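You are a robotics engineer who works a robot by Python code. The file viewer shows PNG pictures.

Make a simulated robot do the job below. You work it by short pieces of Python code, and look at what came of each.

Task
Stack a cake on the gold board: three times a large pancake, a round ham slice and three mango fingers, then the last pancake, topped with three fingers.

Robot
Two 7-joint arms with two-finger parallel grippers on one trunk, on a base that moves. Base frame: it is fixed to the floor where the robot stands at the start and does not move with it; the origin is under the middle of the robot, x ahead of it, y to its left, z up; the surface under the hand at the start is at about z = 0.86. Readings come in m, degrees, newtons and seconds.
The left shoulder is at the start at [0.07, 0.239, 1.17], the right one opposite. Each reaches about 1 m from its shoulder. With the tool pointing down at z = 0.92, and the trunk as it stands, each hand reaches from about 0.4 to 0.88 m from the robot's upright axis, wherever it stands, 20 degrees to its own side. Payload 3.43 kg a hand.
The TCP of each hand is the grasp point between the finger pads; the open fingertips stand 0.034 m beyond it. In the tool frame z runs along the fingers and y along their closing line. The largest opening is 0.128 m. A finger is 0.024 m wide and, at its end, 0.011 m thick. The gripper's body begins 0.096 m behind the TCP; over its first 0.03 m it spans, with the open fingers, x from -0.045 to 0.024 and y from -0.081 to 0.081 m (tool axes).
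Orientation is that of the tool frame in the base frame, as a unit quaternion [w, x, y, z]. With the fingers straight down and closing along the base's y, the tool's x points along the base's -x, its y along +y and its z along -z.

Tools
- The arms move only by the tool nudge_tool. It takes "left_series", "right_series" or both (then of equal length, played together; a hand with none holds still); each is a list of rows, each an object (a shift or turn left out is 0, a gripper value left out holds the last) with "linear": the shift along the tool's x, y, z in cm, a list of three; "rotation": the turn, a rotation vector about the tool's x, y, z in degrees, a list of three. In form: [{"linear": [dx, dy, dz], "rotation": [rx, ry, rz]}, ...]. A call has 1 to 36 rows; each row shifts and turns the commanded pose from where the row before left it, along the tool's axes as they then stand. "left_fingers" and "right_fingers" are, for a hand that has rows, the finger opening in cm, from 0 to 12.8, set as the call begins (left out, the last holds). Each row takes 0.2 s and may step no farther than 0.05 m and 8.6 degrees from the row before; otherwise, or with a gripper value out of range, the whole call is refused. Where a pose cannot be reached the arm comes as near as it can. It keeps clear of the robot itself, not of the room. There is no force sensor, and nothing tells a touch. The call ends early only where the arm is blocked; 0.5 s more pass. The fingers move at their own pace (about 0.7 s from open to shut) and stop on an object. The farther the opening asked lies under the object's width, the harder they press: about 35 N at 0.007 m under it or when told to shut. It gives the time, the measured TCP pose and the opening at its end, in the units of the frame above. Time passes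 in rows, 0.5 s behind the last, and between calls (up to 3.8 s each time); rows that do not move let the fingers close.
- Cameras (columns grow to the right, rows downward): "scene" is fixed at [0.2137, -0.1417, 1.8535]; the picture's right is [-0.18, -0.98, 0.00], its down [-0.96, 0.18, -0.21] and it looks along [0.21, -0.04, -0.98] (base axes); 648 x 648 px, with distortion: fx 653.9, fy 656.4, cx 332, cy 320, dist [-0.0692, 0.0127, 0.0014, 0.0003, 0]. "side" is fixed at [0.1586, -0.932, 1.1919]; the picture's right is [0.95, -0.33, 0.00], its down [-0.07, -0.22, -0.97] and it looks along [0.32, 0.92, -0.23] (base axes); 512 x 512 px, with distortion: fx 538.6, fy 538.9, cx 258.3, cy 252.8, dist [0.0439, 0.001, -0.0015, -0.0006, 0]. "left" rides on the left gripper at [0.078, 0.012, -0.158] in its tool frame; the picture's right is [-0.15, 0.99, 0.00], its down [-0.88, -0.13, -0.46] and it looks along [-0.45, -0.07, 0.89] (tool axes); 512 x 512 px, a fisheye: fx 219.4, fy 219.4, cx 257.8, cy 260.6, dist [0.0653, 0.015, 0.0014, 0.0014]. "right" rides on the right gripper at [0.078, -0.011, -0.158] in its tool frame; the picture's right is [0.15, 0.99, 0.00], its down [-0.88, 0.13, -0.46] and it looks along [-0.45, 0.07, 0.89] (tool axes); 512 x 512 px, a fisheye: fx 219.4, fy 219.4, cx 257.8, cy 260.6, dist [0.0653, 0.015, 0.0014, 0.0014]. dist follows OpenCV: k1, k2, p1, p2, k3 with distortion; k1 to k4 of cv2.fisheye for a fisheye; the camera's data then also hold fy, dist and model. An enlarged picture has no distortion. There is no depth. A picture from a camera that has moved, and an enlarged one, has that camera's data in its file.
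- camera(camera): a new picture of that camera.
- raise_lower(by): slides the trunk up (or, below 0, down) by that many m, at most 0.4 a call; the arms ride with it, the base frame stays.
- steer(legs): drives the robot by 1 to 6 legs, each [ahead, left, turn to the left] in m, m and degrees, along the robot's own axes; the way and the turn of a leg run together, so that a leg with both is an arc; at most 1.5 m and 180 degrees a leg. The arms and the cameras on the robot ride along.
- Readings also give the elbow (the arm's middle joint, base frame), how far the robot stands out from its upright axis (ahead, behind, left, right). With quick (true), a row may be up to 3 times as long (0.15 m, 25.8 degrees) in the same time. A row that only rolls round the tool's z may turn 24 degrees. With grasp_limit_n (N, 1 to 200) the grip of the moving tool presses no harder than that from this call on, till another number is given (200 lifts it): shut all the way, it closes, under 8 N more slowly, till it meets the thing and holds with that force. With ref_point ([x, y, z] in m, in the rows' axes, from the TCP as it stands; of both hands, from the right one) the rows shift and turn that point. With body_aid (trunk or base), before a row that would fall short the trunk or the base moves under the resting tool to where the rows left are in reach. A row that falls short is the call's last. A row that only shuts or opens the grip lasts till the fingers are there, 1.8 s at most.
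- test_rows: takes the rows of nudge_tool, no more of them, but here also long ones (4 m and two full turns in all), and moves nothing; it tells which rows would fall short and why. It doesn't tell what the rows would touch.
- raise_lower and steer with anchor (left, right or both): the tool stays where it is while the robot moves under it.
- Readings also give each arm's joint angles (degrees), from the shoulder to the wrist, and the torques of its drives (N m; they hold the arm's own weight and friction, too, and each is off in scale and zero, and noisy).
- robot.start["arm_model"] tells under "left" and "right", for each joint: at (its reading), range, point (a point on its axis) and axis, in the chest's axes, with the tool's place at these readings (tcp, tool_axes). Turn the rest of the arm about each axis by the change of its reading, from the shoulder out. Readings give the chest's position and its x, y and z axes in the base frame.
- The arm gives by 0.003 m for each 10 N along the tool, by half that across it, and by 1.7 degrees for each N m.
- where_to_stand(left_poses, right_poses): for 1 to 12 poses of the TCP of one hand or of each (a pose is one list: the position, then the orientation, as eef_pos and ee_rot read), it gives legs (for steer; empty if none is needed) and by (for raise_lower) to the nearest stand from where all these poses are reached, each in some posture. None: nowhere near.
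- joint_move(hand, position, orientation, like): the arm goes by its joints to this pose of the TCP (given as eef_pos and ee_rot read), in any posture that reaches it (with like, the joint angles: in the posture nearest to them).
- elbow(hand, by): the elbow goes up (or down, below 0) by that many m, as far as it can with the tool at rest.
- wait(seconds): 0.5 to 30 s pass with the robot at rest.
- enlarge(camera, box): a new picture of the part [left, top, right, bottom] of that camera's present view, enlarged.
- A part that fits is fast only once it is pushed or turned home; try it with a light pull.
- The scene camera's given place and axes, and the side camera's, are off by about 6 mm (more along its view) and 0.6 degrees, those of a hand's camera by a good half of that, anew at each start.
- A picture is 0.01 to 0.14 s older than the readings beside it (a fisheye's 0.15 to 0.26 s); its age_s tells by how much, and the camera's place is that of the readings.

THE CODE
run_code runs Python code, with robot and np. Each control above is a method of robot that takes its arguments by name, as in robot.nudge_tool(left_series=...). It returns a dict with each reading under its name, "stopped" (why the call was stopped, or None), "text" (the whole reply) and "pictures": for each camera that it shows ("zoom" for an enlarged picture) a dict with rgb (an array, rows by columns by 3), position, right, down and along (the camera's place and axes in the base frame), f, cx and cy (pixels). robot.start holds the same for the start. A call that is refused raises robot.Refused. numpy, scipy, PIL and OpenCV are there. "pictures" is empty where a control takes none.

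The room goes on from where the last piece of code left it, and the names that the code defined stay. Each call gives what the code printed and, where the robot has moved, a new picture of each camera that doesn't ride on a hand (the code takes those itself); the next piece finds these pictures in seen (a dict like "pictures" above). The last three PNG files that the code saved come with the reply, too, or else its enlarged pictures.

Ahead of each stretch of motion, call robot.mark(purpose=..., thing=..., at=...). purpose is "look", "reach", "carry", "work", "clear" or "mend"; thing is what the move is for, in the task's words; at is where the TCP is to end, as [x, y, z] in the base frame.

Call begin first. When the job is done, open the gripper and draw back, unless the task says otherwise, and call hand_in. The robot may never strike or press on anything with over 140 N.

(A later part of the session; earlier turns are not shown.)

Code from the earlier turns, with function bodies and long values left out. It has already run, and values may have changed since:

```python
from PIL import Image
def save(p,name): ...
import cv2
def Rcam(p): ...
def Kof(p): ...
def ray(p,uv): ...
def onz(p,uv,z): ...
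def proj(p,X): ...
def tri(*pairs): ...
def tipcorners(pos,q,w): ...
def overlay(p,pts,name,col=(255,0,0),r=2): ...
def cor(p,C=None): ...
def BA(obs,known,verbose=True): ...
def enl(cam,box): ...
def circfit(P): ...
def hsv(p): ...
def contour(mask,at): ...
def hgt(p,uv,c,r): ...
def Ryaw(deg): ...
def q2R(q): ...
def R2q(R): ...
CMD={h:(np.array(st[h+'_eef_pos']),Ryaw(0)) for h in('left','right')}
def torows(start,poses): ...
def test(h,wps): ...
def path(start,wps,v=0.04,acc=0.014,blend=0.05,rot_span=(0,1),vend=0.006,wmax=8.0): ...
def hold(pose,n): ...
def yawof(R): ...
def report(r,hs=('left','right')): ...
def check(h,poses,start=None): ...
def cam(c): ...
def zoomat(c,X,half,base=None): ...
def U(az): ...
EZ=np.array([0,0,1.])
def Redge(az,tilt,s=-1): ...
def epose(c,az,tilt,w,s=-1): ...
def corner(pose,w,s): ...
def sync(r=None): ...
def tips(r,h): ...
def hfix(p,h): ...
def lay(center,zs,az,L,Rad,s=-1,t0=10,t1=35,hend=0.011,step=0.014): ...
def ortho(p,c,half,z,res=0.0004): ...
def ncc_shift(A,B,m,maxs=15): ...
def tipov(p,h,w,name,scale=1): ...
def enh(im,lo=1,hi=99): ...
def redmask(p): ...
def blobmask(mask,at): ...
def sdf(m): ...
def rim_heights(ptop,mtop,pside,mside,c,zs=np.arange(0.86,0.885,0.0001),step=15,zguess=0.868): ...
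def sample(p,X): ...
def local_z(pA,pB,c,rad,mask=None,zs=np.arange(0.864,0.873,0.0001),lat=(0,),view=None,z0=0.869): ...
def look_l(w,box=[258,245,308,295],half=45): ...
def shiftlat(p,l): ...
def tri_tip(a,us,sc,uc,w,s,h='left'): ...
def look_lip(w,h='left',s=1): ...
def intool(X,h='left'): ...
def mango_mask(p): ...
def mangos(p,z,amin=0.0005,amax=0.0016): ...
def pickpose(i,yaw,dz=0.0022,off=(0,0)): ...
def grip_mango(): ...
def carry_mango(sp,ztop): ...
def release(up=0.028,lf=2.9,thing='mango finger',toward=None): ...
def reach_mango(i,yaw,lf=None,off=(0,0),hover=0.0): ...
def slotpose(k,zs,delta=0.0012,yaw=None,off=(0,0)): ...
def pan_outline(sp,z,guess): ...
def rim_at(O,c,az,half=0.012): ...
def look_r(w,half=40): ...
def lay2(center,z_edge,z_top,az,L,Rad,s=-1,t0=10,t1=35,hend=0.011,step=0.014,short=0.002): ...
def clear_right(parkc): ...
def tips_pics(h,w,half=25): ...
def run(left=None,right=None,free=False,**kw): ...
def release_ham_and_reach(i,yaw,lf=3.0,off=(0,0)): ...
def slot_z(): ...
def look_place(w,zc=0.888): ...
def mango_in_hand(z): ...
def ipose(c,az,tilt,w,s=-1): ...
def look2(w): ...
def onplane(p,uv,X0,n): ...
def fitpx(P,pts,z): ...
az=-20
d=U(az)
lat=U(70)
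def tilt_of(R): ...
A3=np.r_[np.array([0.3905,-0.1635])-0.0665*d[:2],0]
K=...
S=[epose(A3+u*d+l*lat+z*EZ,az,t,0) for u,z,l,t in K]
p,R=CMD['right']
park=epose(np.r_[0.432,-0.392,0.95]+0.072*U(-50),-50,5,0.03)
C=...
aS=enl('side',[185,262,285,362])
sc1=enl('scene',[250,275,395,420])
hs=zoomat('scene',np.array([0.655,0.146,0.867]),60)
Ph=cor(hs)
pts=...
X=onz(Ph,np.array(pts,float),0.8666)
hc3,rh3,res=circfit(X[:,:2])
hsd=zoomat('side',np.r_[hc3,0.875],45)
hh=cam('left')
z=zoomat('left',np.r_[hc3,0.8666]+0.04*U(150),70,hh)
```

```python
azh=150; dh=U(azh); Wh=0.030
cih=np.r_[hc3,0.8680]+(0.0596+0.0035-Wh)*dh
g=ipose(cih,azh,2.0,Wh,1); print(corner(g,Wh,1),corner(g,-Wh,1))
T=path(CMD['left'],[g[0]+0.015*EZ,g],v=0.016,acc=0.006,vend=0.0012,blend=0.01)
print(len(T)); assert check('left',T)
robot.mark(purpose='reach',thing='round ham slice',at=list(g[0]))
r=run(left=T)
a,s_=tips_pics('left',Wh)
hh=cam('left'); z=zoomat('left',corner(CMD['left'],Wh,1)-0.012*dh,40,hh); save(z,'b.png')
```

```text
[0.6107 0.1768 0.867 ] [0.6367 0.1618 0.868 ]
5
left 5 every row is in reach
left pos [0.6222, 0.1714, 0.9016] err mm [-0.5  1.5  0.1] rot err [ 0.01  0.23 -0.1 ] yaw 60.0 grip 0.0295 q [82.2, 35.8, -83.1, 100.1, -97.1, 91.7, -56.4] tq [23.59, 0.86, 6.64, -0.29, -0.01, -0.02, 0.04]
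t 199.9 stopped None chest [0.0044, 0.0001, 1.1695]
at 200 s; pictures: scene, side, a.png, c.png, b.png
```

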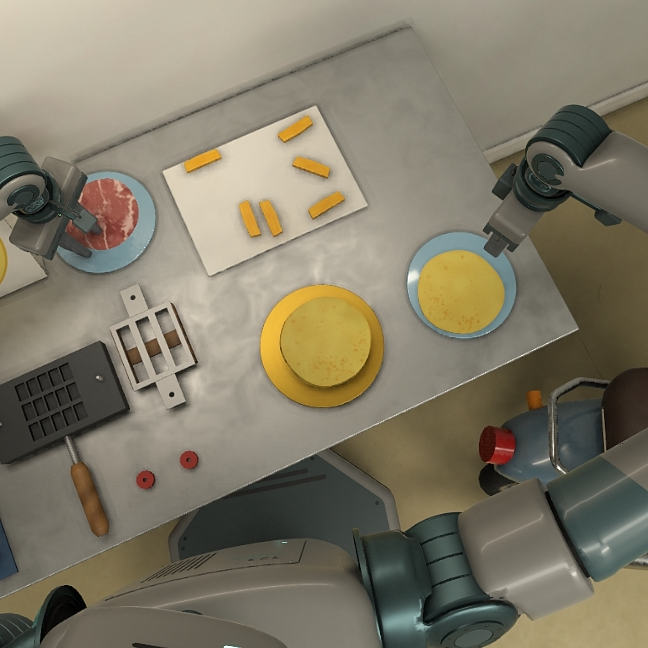

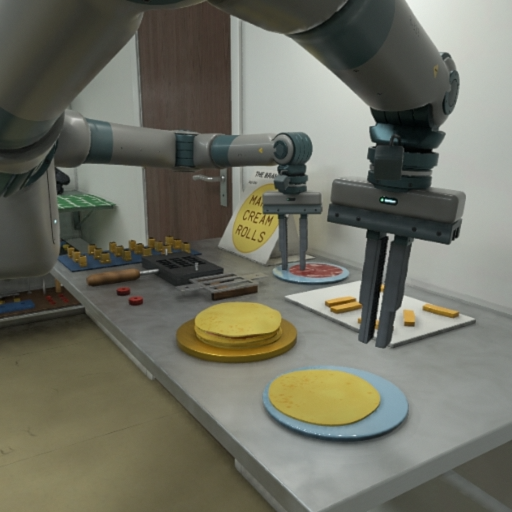

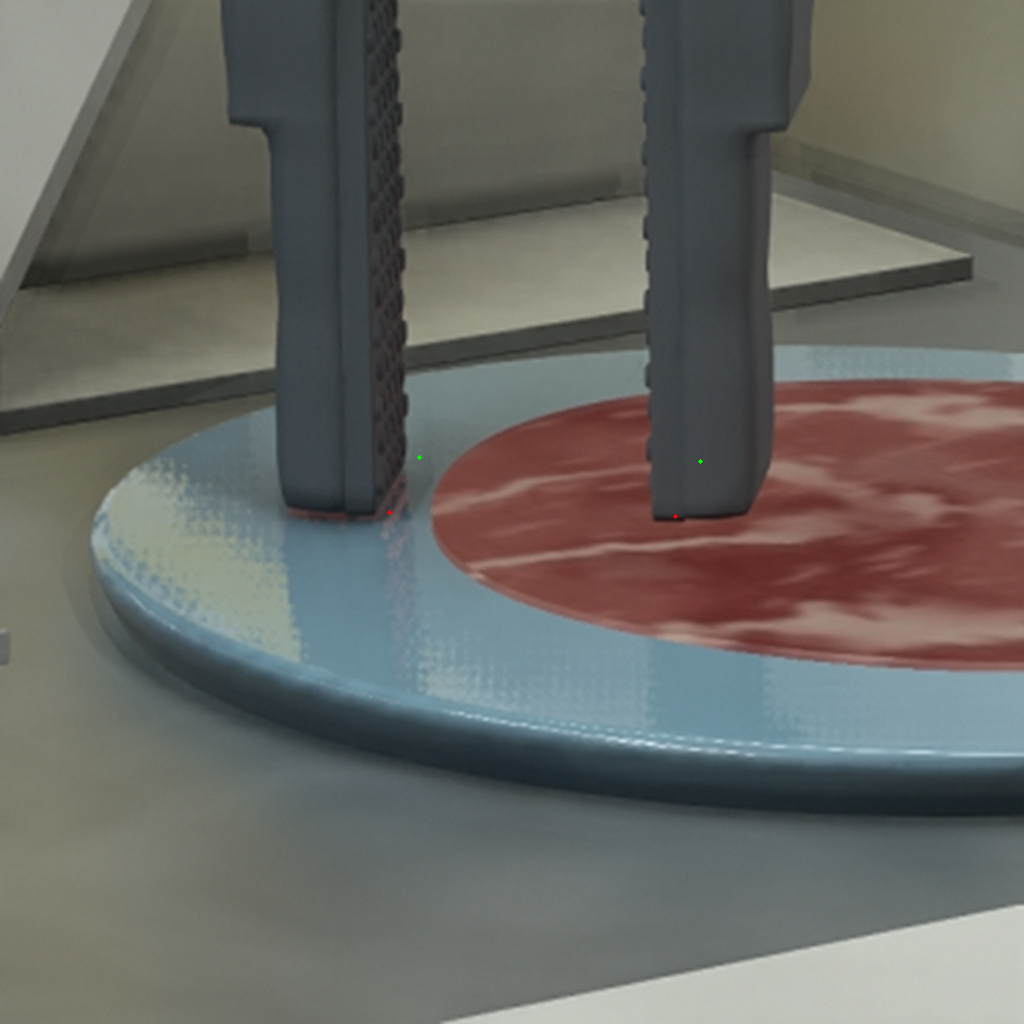

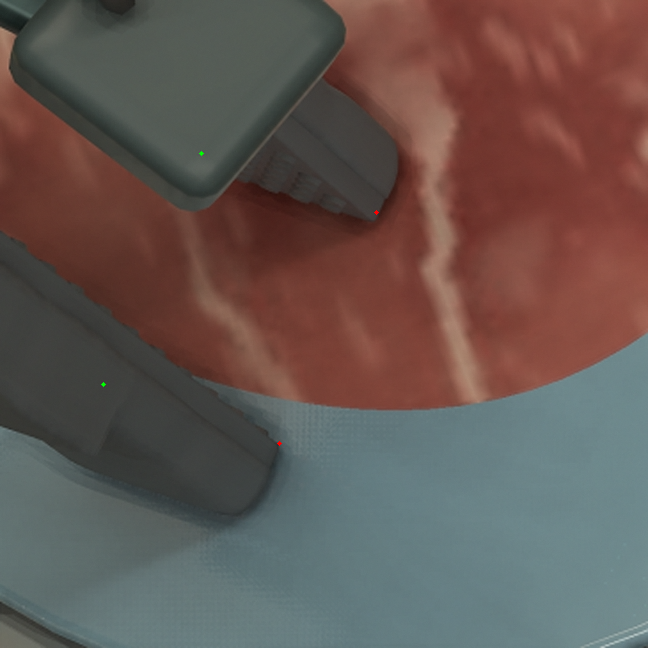

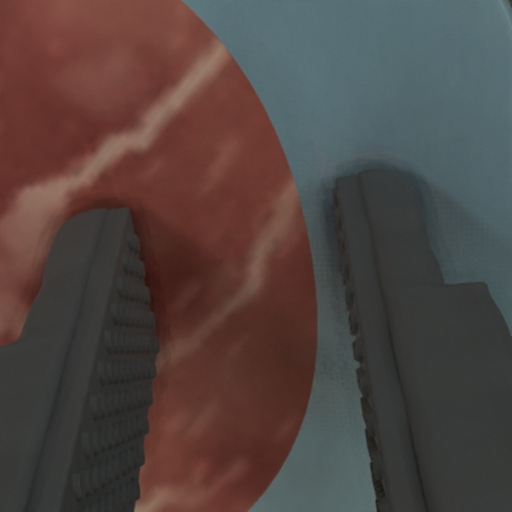

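```python
tri_tip(a,(375,513),s_,(279,446),0.031,1)
tri_tip(a,(654,520),s_,(374,221),0.031,-1)
c=corner(CMD['left'],0,1)
b=zoomat('side',c,16); im=cv2.resize(enh(b['rgb']),None,fx=2,fy=2,interpolation=cv2.INTER_CUBIC); Image.fromarray(im).save('a.png')
print(np.linalg.norm(proj(cor(b),c+0.001*EZ)-proj(cor(b),c))*2)
```

```text
(array([0.6035, 0.167 , 0.8668]), [0.0, 0.0]) cmd [0.6043 0.1667 0.8669] diff mm [-0.8  0.3 -0.2]
(array([0.6305, 0.1516, 0.8675]), [0.0, 0.0]) cmd [0.6311 0.1512 0.868 ] diff mm [-0.6  0.4 -0.5]
13.335590613514867
at 200 s; pictures: a.png
```

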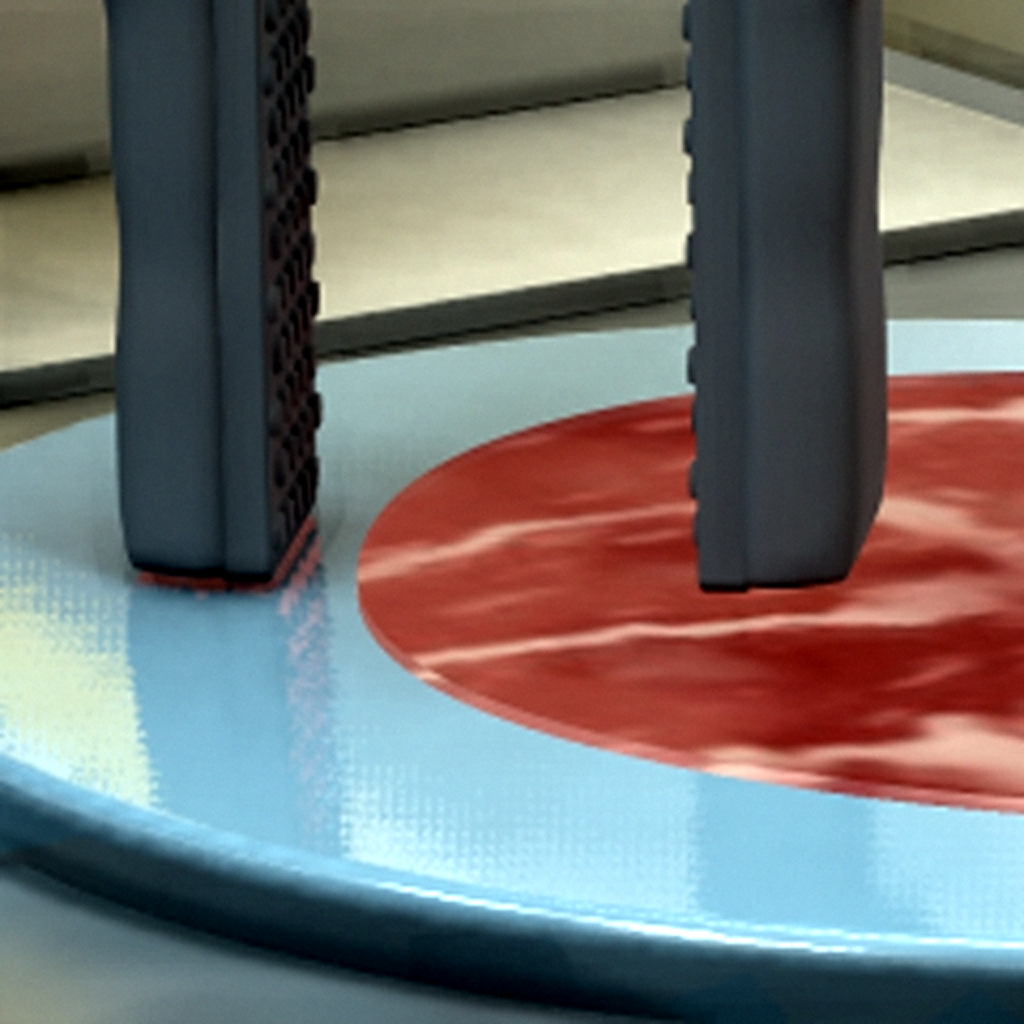

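```python
ci2=cih-0.0008*EZ
S=[ipose(ci2,azh,2.2,0.030,1),ipose(ci2,azh,2.2,0.030,1)]
robot.mark(purpose='reach',thing='round ham slice',at=list(S[-1][0]))
S=[ipose(ci2,azh,2.2,0.029,1),ipose(ci2,azh,2.5,0.025,1),ipose(ci2,azh,2.9,0.022,1),ipose(ci2,azh,3.0,0.021,1)]
for q,w in zip(S,(0.029,0.025,0.022,0.021)): print(corner(q,w,1))
r=run(left=S,lf=2.1,grasp_limit_n=3)
def look3(w):
    c=corner(CMD['left'],w,1)-0.007*dh
    b=zoomat('side',c,16); Image.fromarray(cv2.resize(enh(b['rgb']),None,fx=1.8,fy=1.8,interpolation=cv2.INTER_CUBIC)).save('a.png')
    hh=cam('left'); z=zoomat('left',c,35,hh); Image.fromarray(cv2.resize(enh(z['rgb']),None,fx=1.5,fy=1.5)).save('b.png')
    b=zoomat('scene',c,24); Image.fromarray(enh(b['rgb'])).save('c.png')
look3(0.021)
```

```text
[0.6116 0.1763 0.8661]
[0.615  0.1743 0.8661]
[0.6176 0.1728 0.8661]
[0.6185 0.1723 0.8661]
left pos [0.6242, 0.1721, 0.9029] err mm [-1.8  4.1  2.3] rot err [ 0.15  0.36 -0.1 ] yaw 60.0 grip 0.0208 q [82.0, 35.9, -82.9, 100.1, -97.5, 91.1, -56.5] tq [23.21, -0.62, 6.18, -1.11, -0.38, -0.49, -0.06]
t 201.0 stopped None chest [0.0033, -0.0009, 1.1698]
at 201 s; pictures: scene, side, a.png, b.png, c.png
```

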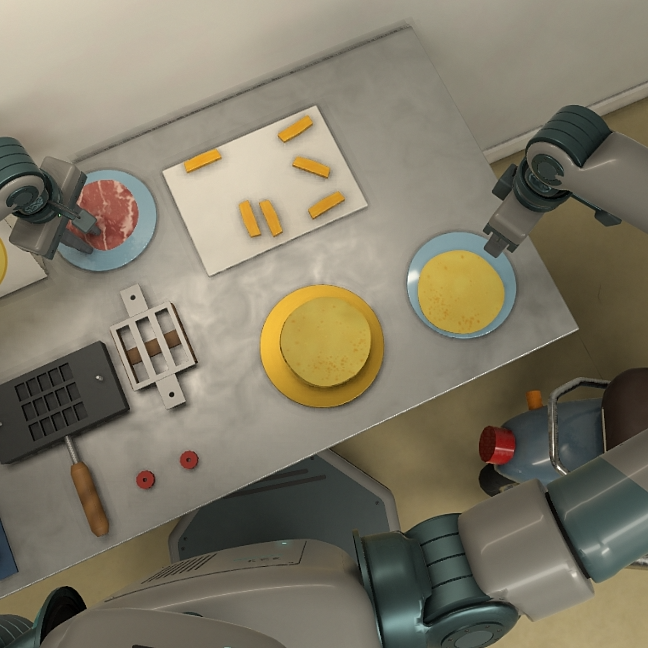

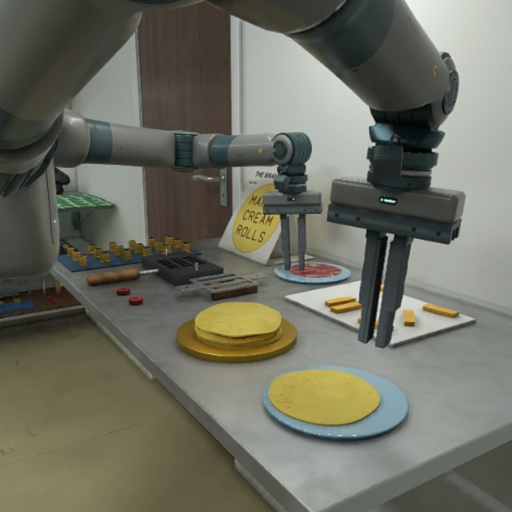

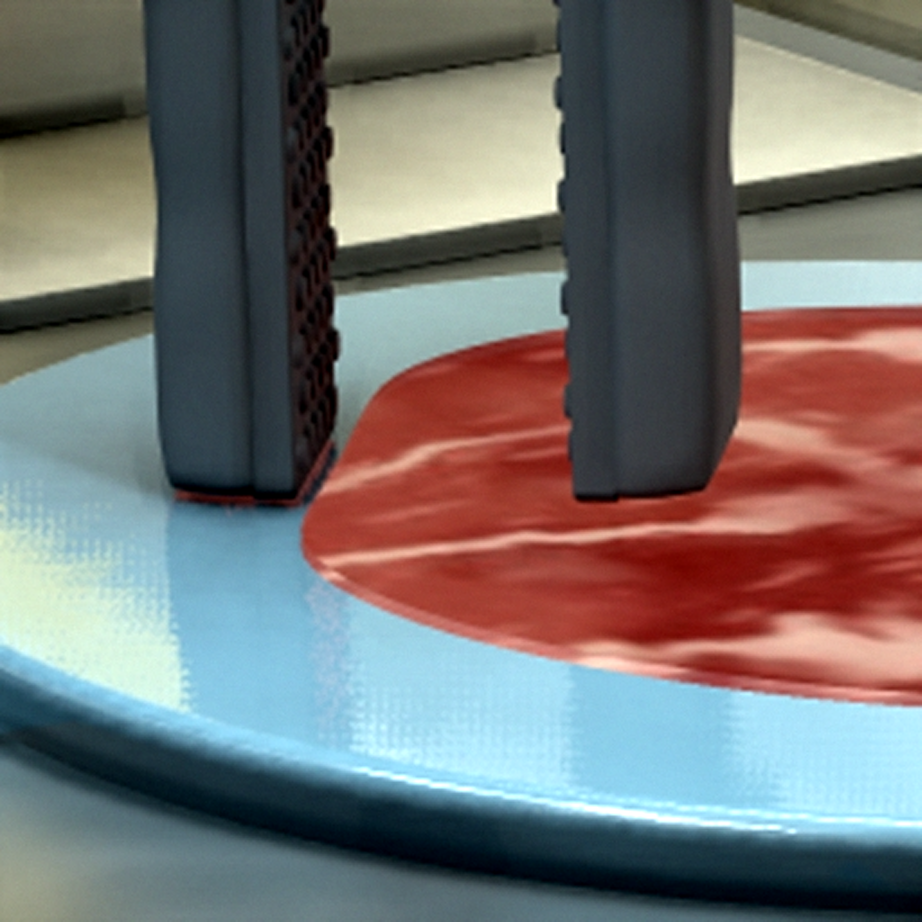

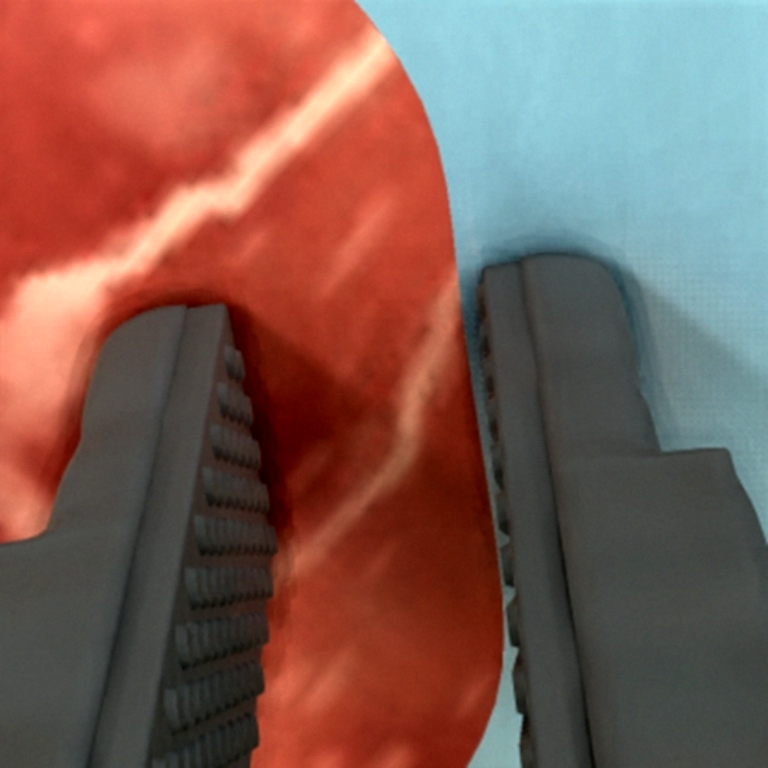

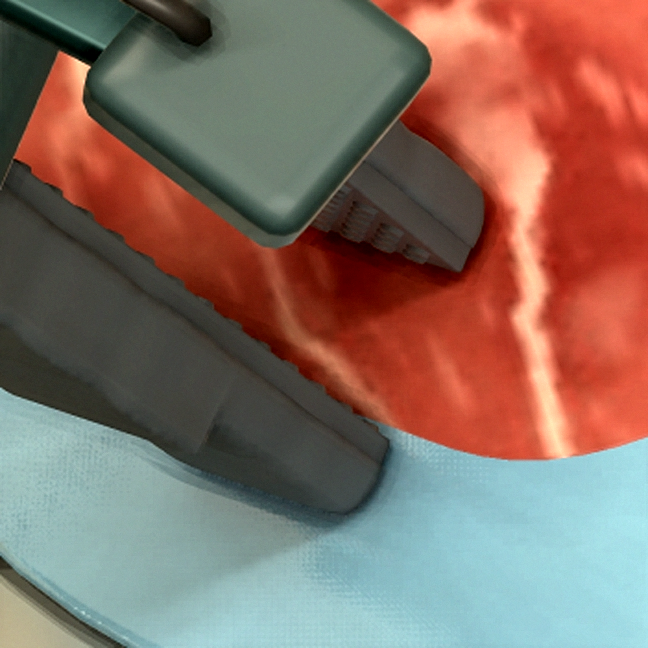

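```python
S=[]
for tau in (0.5,-4,-9,-13,-14.5):
    S.append(ipose(ci2+(0.0003+max(0,-0.008*np.sin(np.radians(tau))))*EZ,azh,tau,0.021,1))
for q in S: print(corner(q,0.021,1))
assert check('left',S)
robot.mark(purpose='reach',thing='round ham slice',at=list(S[-1][0]))
r=run(left=S)
look3(0.021)
```

```text
[0.6185 0.1723 0.8673]
[0.6185 0.1723 0.8695]
[0.6187 0.1722 0.872 ]
[0.6189 0.1721 0.874 ]
[0.6191 0.172  0.8748]
left 5 every row is in reach
left pos [0.6349, 0.1643, 0.9076] err mm [-0.3  1.6  2.6] rot err [-0.16 -0.24  0.01] yaw 60.0 grip 0.0201 q [86.5, 26.2, -88.7, 82.8, -86.6, 102.0, -62.8] tq [25.57, -0.6, 5.6, -1.08, 0.08, 0.4, -0.03]
t 202.6 stopped None chest [0.005, -0.0011, 1.1675]
at 203 s; pictures: scene, side, a.png, b.png, c.png
```

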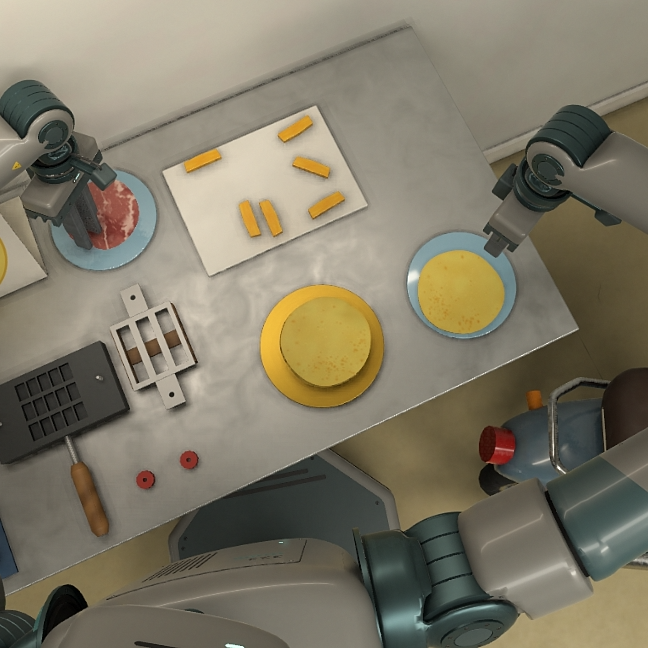

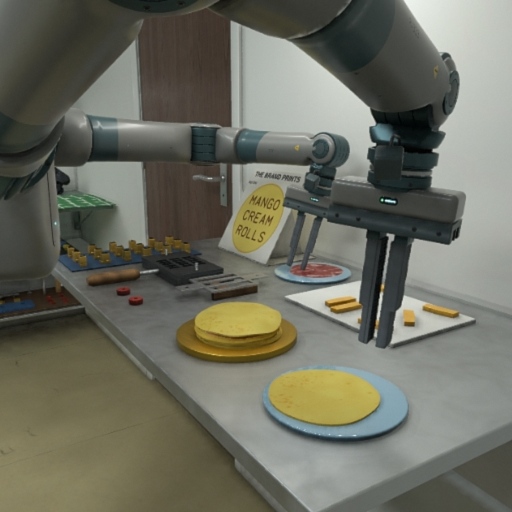

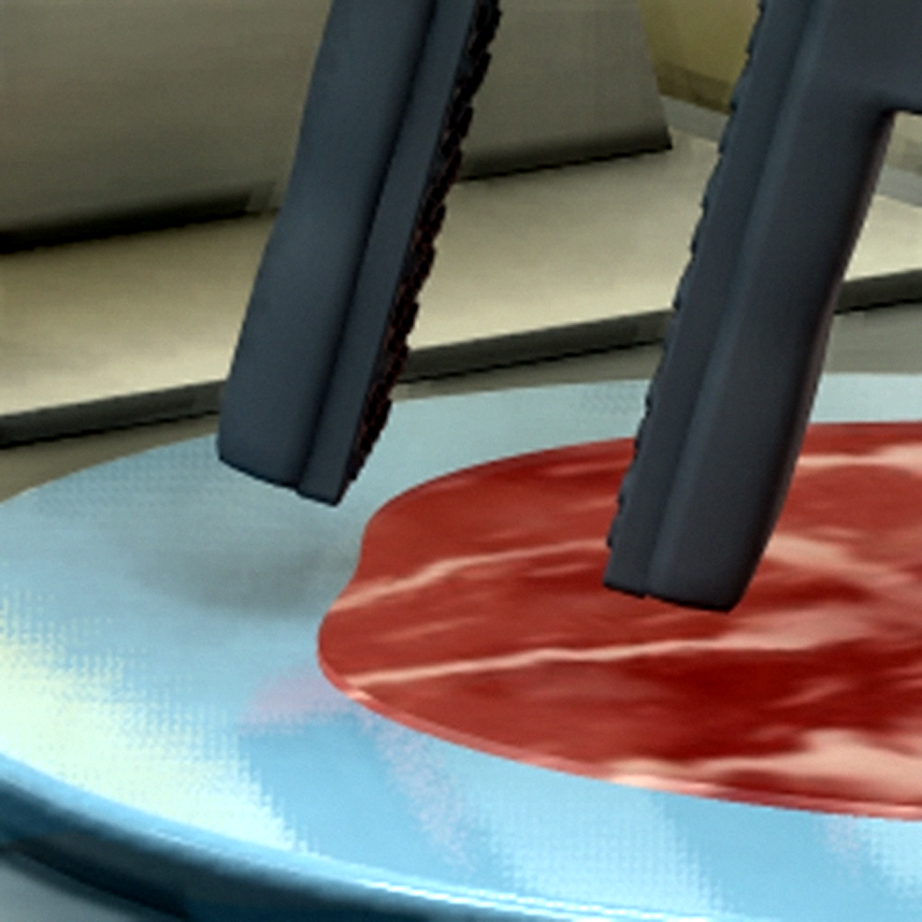

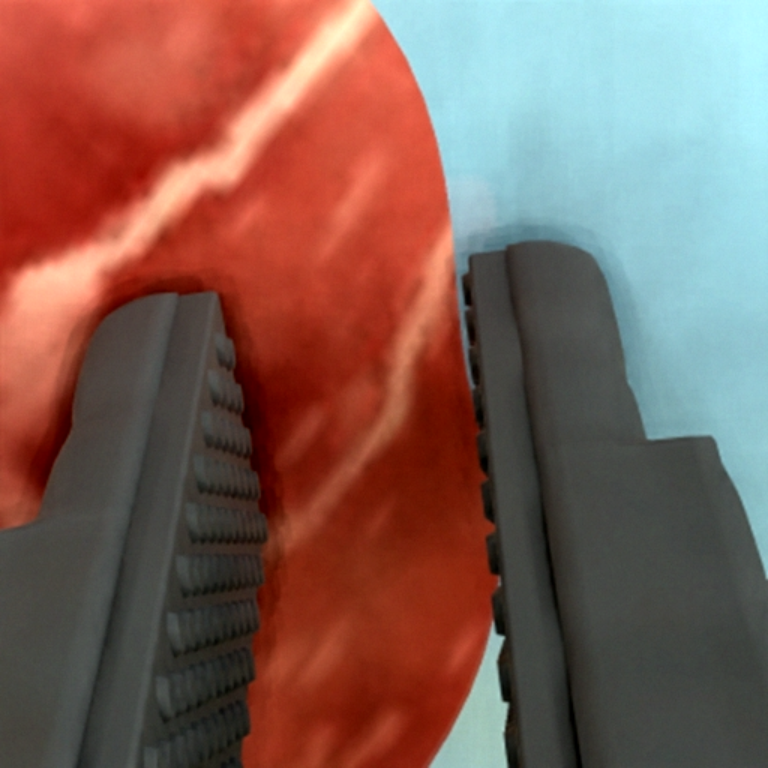

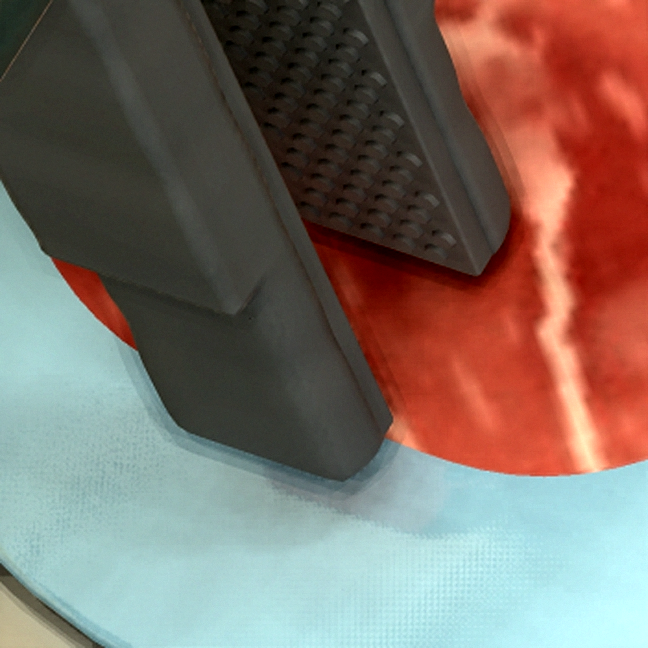

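```python
S=[]
for tau in (-12,-6.5,-1.5,1.8,2.7):
    S.append(ipose(ci2+(0.0001+max(0,-0.008*np.sin(np.radians(tau))))*EZ,azh,tau,0.025,1))
for q in S: print(corner(q,0.025,1))
assert check('left',S)
robot.mark(purpose='mend',thing='round ham slice',at=list(S[-1][0]))
r=run(left=S,lf=2.5,grasp_limit_n=3)
look3(0.025)
```

```text
[0.6155 0.1741 0.8742]
[0.6152 0.1743 0.871 ]
[0.615  0.1743 0.8682]
[0.615  0.1743 0.8665]
[0.615  0.1743 0.8661]
left 5 every row is in reach
left pos [0.623, 0.1706, 0.9031] err mm [-1.5  1.7  2.4] rot err [-0.   0.1  0. ] yaw 60.0 grip 0.0249 q [84.4, 36.1, -86.0, 100.4, -95.9, 89.3, -55.9] tq [22.0, -0.46, 7.14, -0.36, -0.02, 0.13, -0.05]
t 204.0 stopped None chest [0.0047, -0.0009, 1.1677]
at 204 s; pictures: scene, side, a.png, b.png, c.png
```

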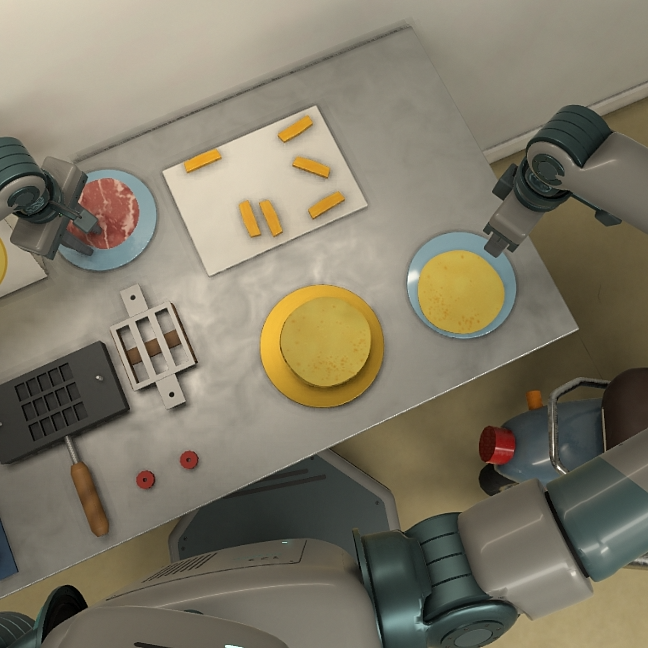

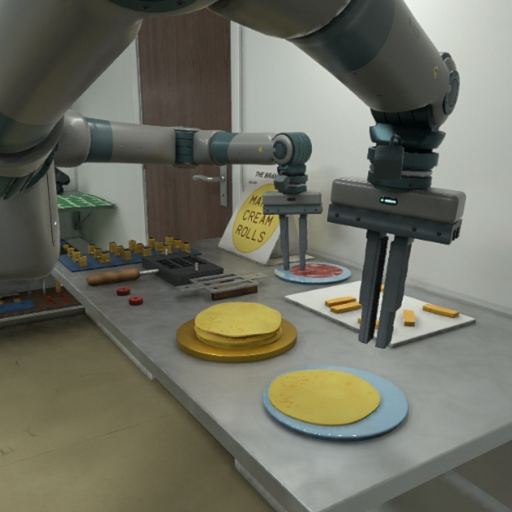

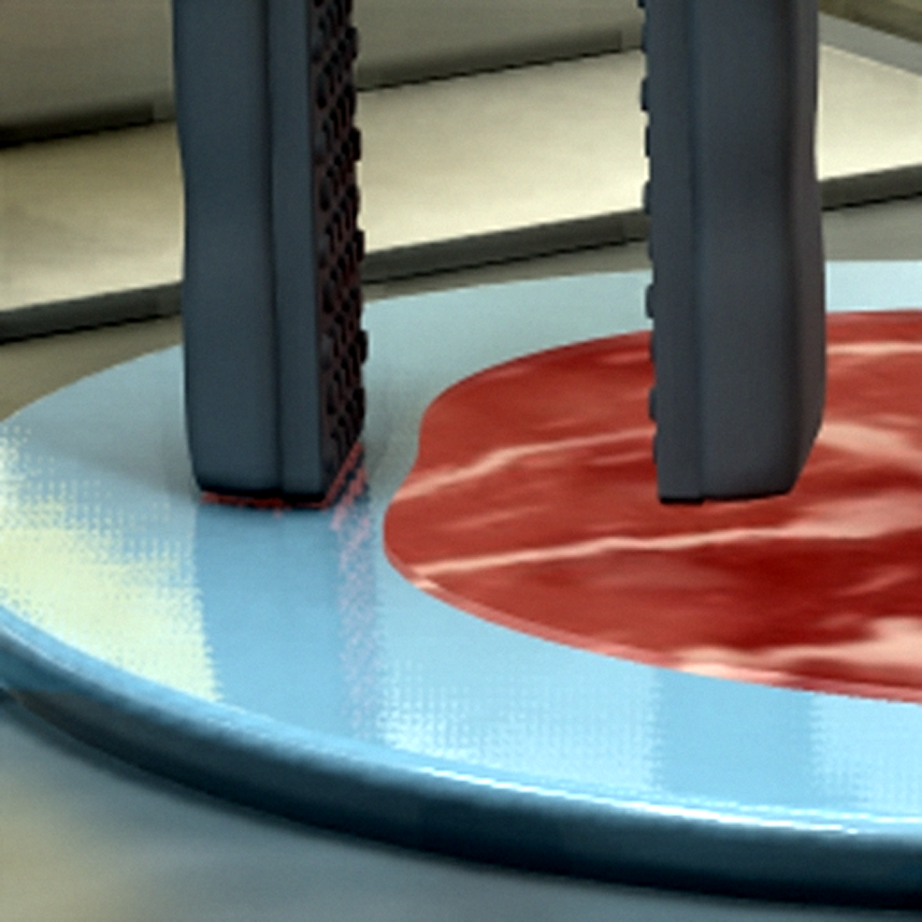

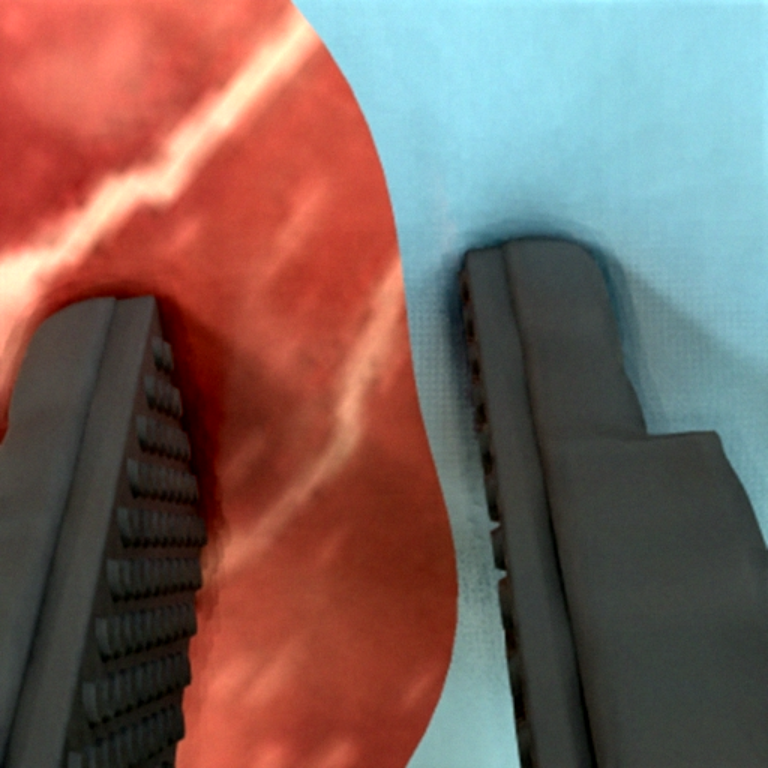

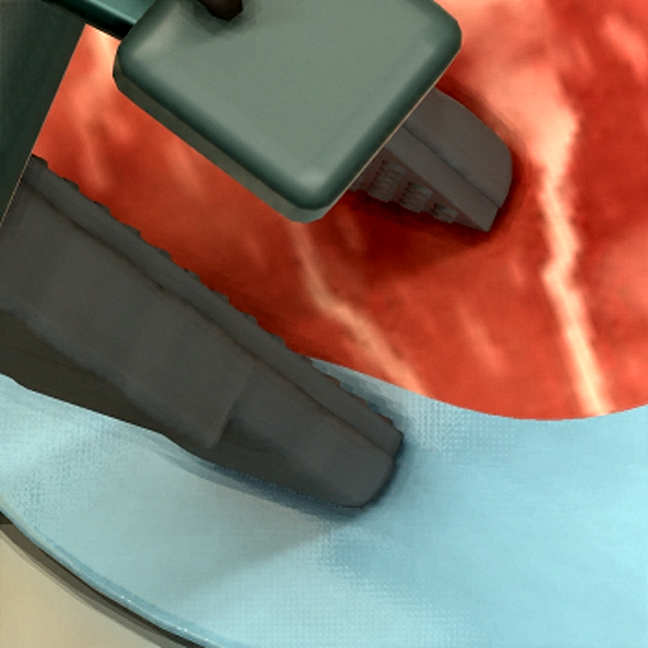

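```python
S=[ipose(ci2+0.0001*EZ,azh,3.0,0.022,1),ipose(ci2+0.0001*EZ,azh,3.4,0.019,1)]
co=corner(S[-1],0.019,1)
S+=[epose(co-0.002*dh+0.0007*EZ,azh,3.5,0.019,1),epose(co-0.004*dh+0.002*EZ,azh,3.5,0.019,1),epose(co-0.006*dh+0.0036*EZ,azh,3.5,0.019,1)]
for q in S: print(corner(q,0.019,1))
robot.mark(purpose='reach',thing='round ham slice',at=list(S[-1][0]))
r=run(left=S,lf=1.9,grasp_limit_n=3)
look3(0.019)
```

```text
[0.6189 0.1721 0.8662]
[0.6202 0.1713 0.8662]
[0.622  0.1703 0.8669]
[0.6237 0.1693 0.8682]
[0.6254 0.1683 0.8698]
left pos [0.631, 0.1675, 0.904] err mm [-0.8  2.9 -0.3] rot err [ 0.09 -0.05  0.  ] yaw 60.0 grip 0.0188 q [84.4, 35.6, -85.8, 99.6, -96.5, 88.7, -56.2] tq [24.84, 0.03, 8.38, -0.48, 0.03, -0.07, 0.09]
t 205.4 stopped None chest [0.0049, -0.0006, 1.1676]
at 205 s; pictures: scene, side, a.png, b.png, c.png
```

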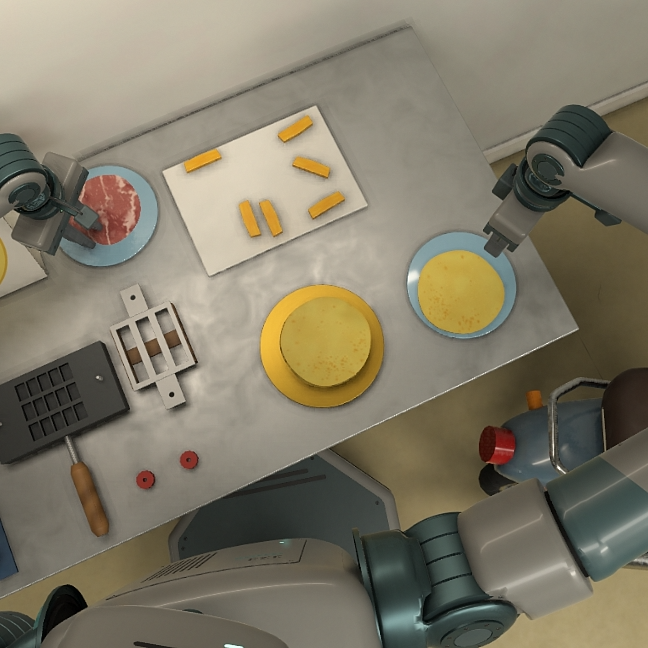

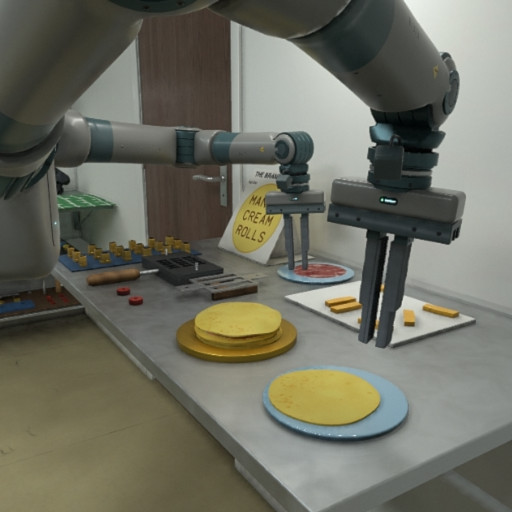

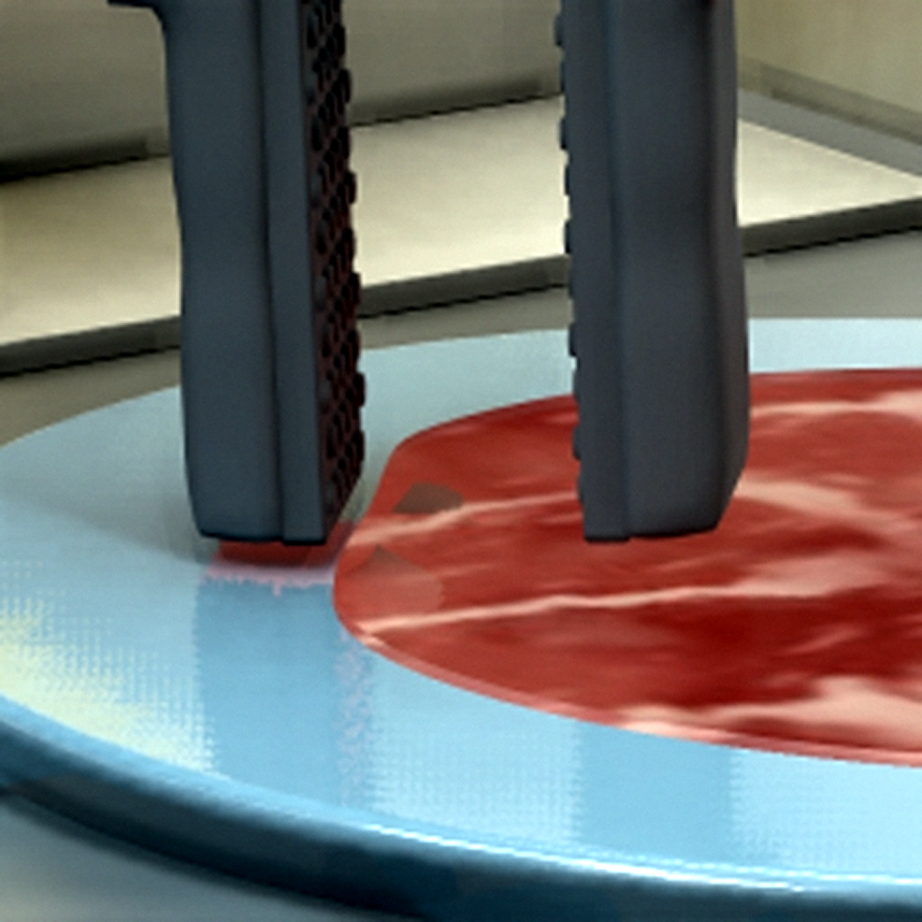

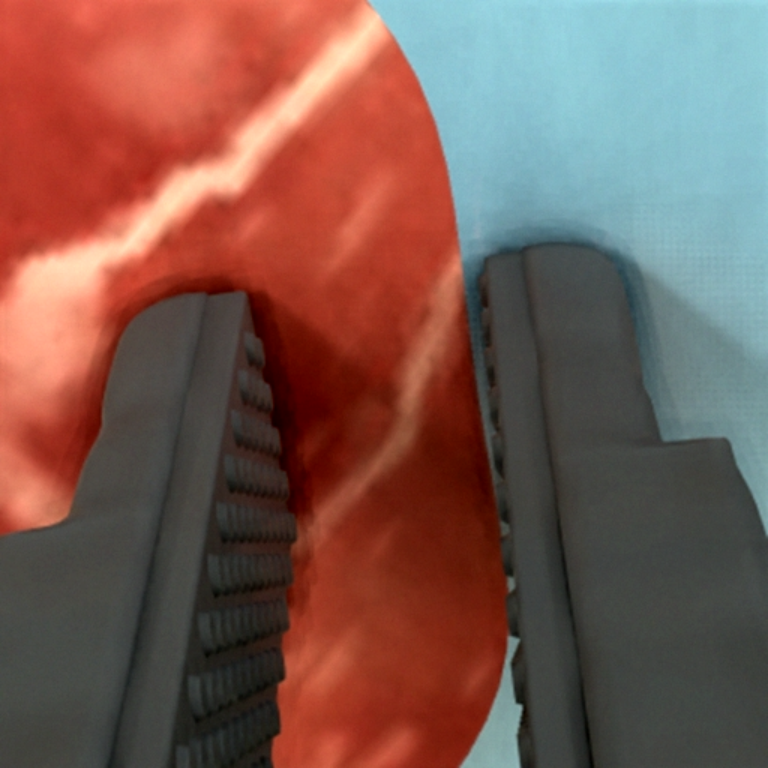

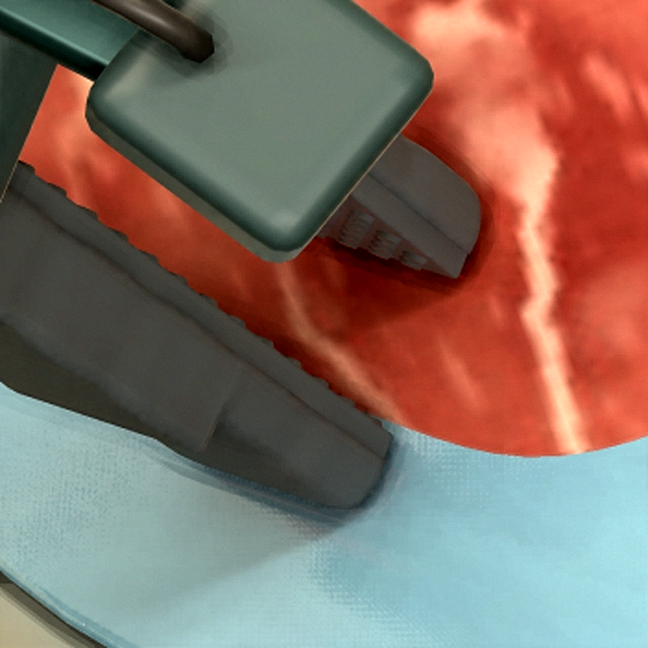

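```python
co=corner(CMD['left'],0.019,1)
S=[epose(co-k*dh+z*EZ,azh,3.5,0.019,1) for k,z in((0.002,0.0008),(0.0045,0.002),(0.007,0.0036),(0.009,0.005))]
robot.mark(purpose='reach',thing='round ham slice',at=list(S[-1][0]))
r=run(left=S)
look3(0.019)
```

```text
left pos [0.6387, 0.161, 0.9113] err mm [-0.9  0.9  2. ] rot err [ 0.08 -0.05  0.06] yaw 60.0 grip 0.0188 q [85.1, 34.4, -85.5, 97.8, -95.9, 89.2, -56.9] tq [25.03, -0.75, 7.87, -0.9, 0.08, 0.13, -0.05]
t 206.6 stopped None chest [0.005, -0.0007, 1.1676]
at 207 s; pictures: scene, side, a.png, b.png, c.png
```

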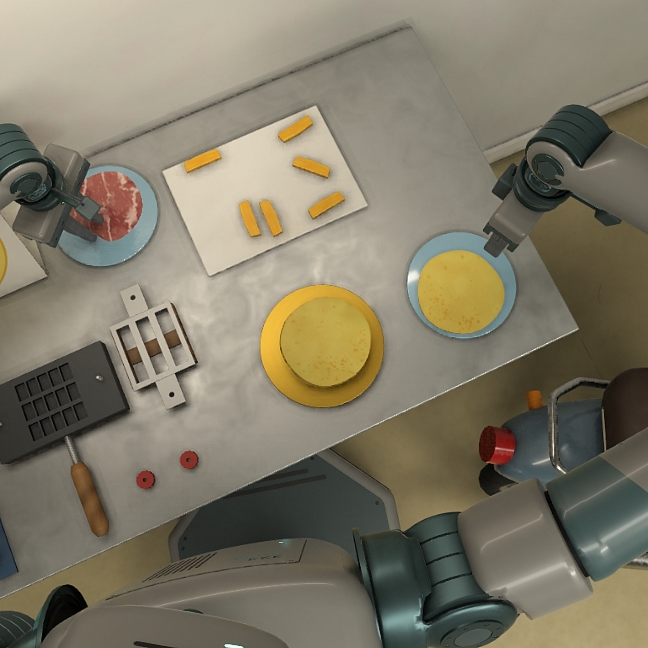

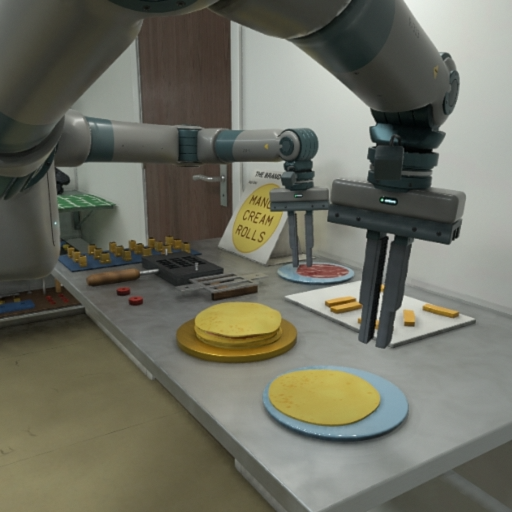

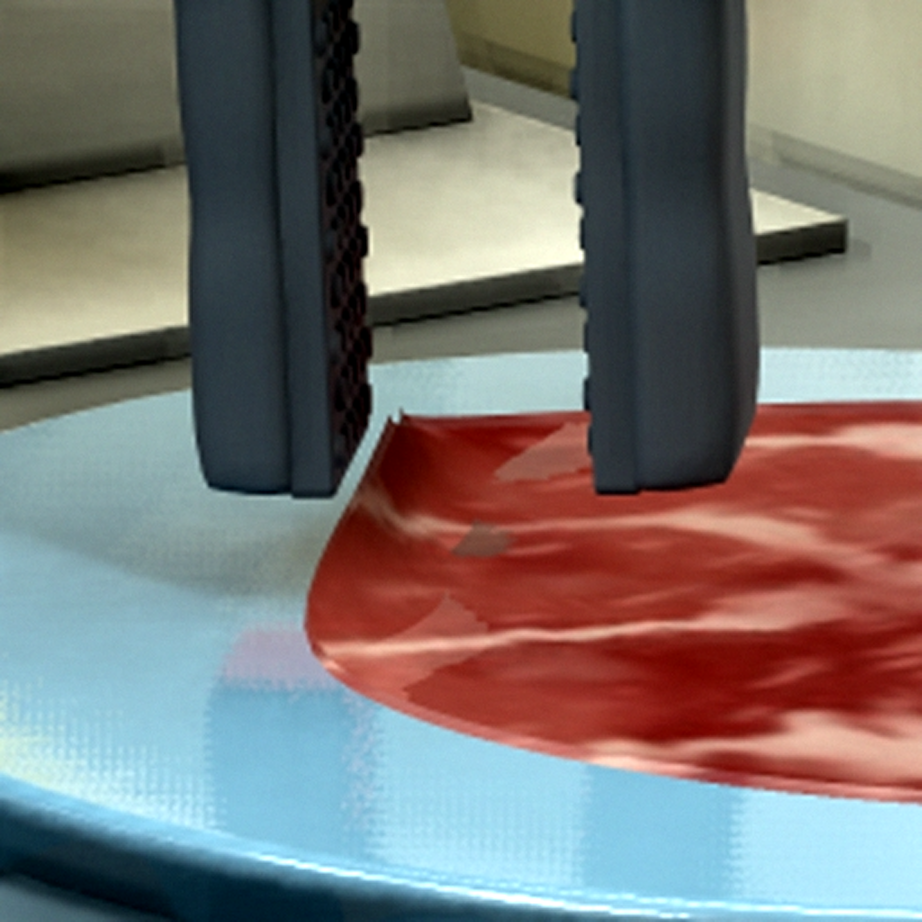

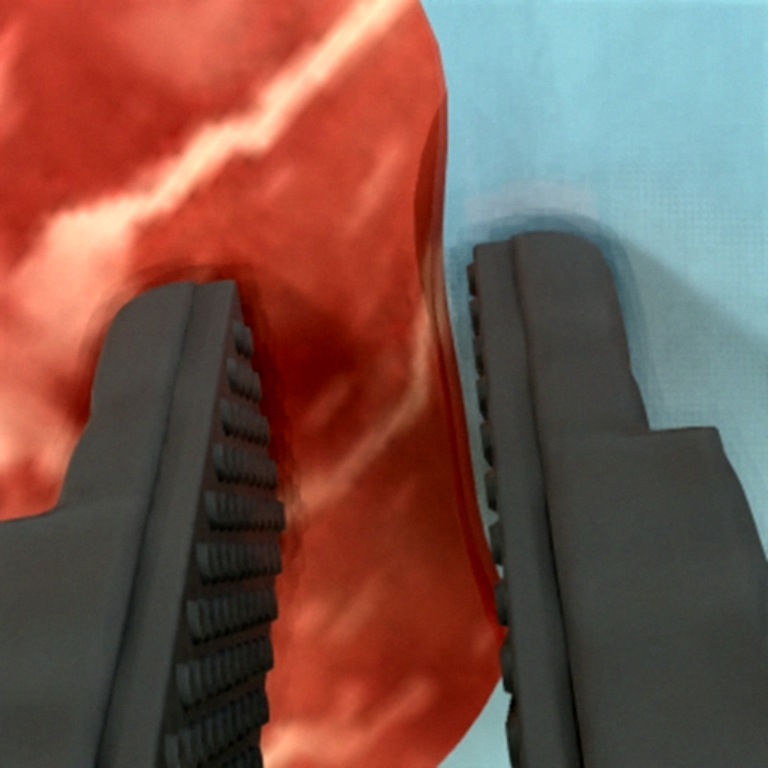

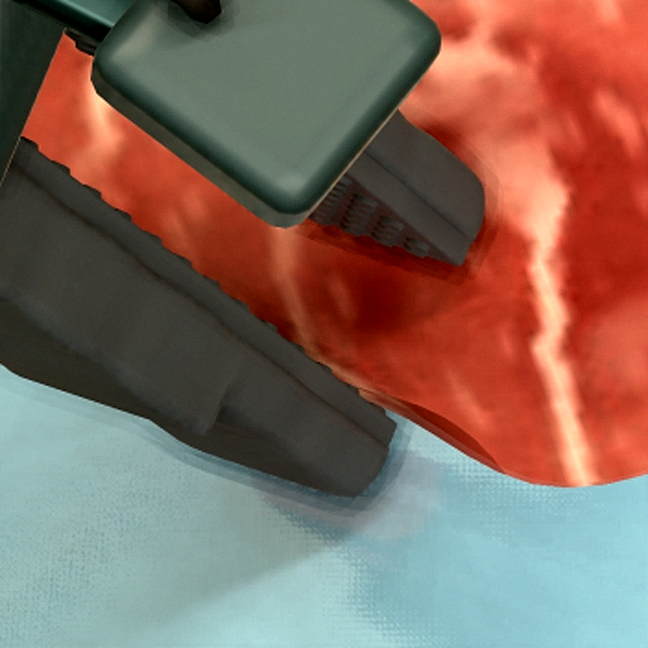

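```python
p,R=CMD['left']
S=[(p+0.0012*EZ-0.0002*dh,R),(p+0.002*EZ-0.0008*dh,R)]
robot.mark(purpose='reach',thing='round ham slice',at=list(S[-1][0]))
r=run(left=S,lf=0.9,grasp_limit_n=3)
print(corner(CMD['left'],0.009,1))
look3(0.009)
```

```text
left pos [0.6415, 0.1612, 0.9135] err mm [1.2 1.5 2.2] rot err [0.18 0.01 0.06] yaw 60.0 grip 0.0104 q [85.2, 34.2, -85.4, 97.4, -95.8, 89.5, -57.0] tq [25.06, 0.17, 7.79, 0.18, 0.02, 0.08, -0.08]
t 207.8 stopped None chest [0.005, -0.0007, 1.1676]
[0.6382 0.1609 0.8771]
at 208 s; pictures: scene, side, a.png, b.png, c.png
```

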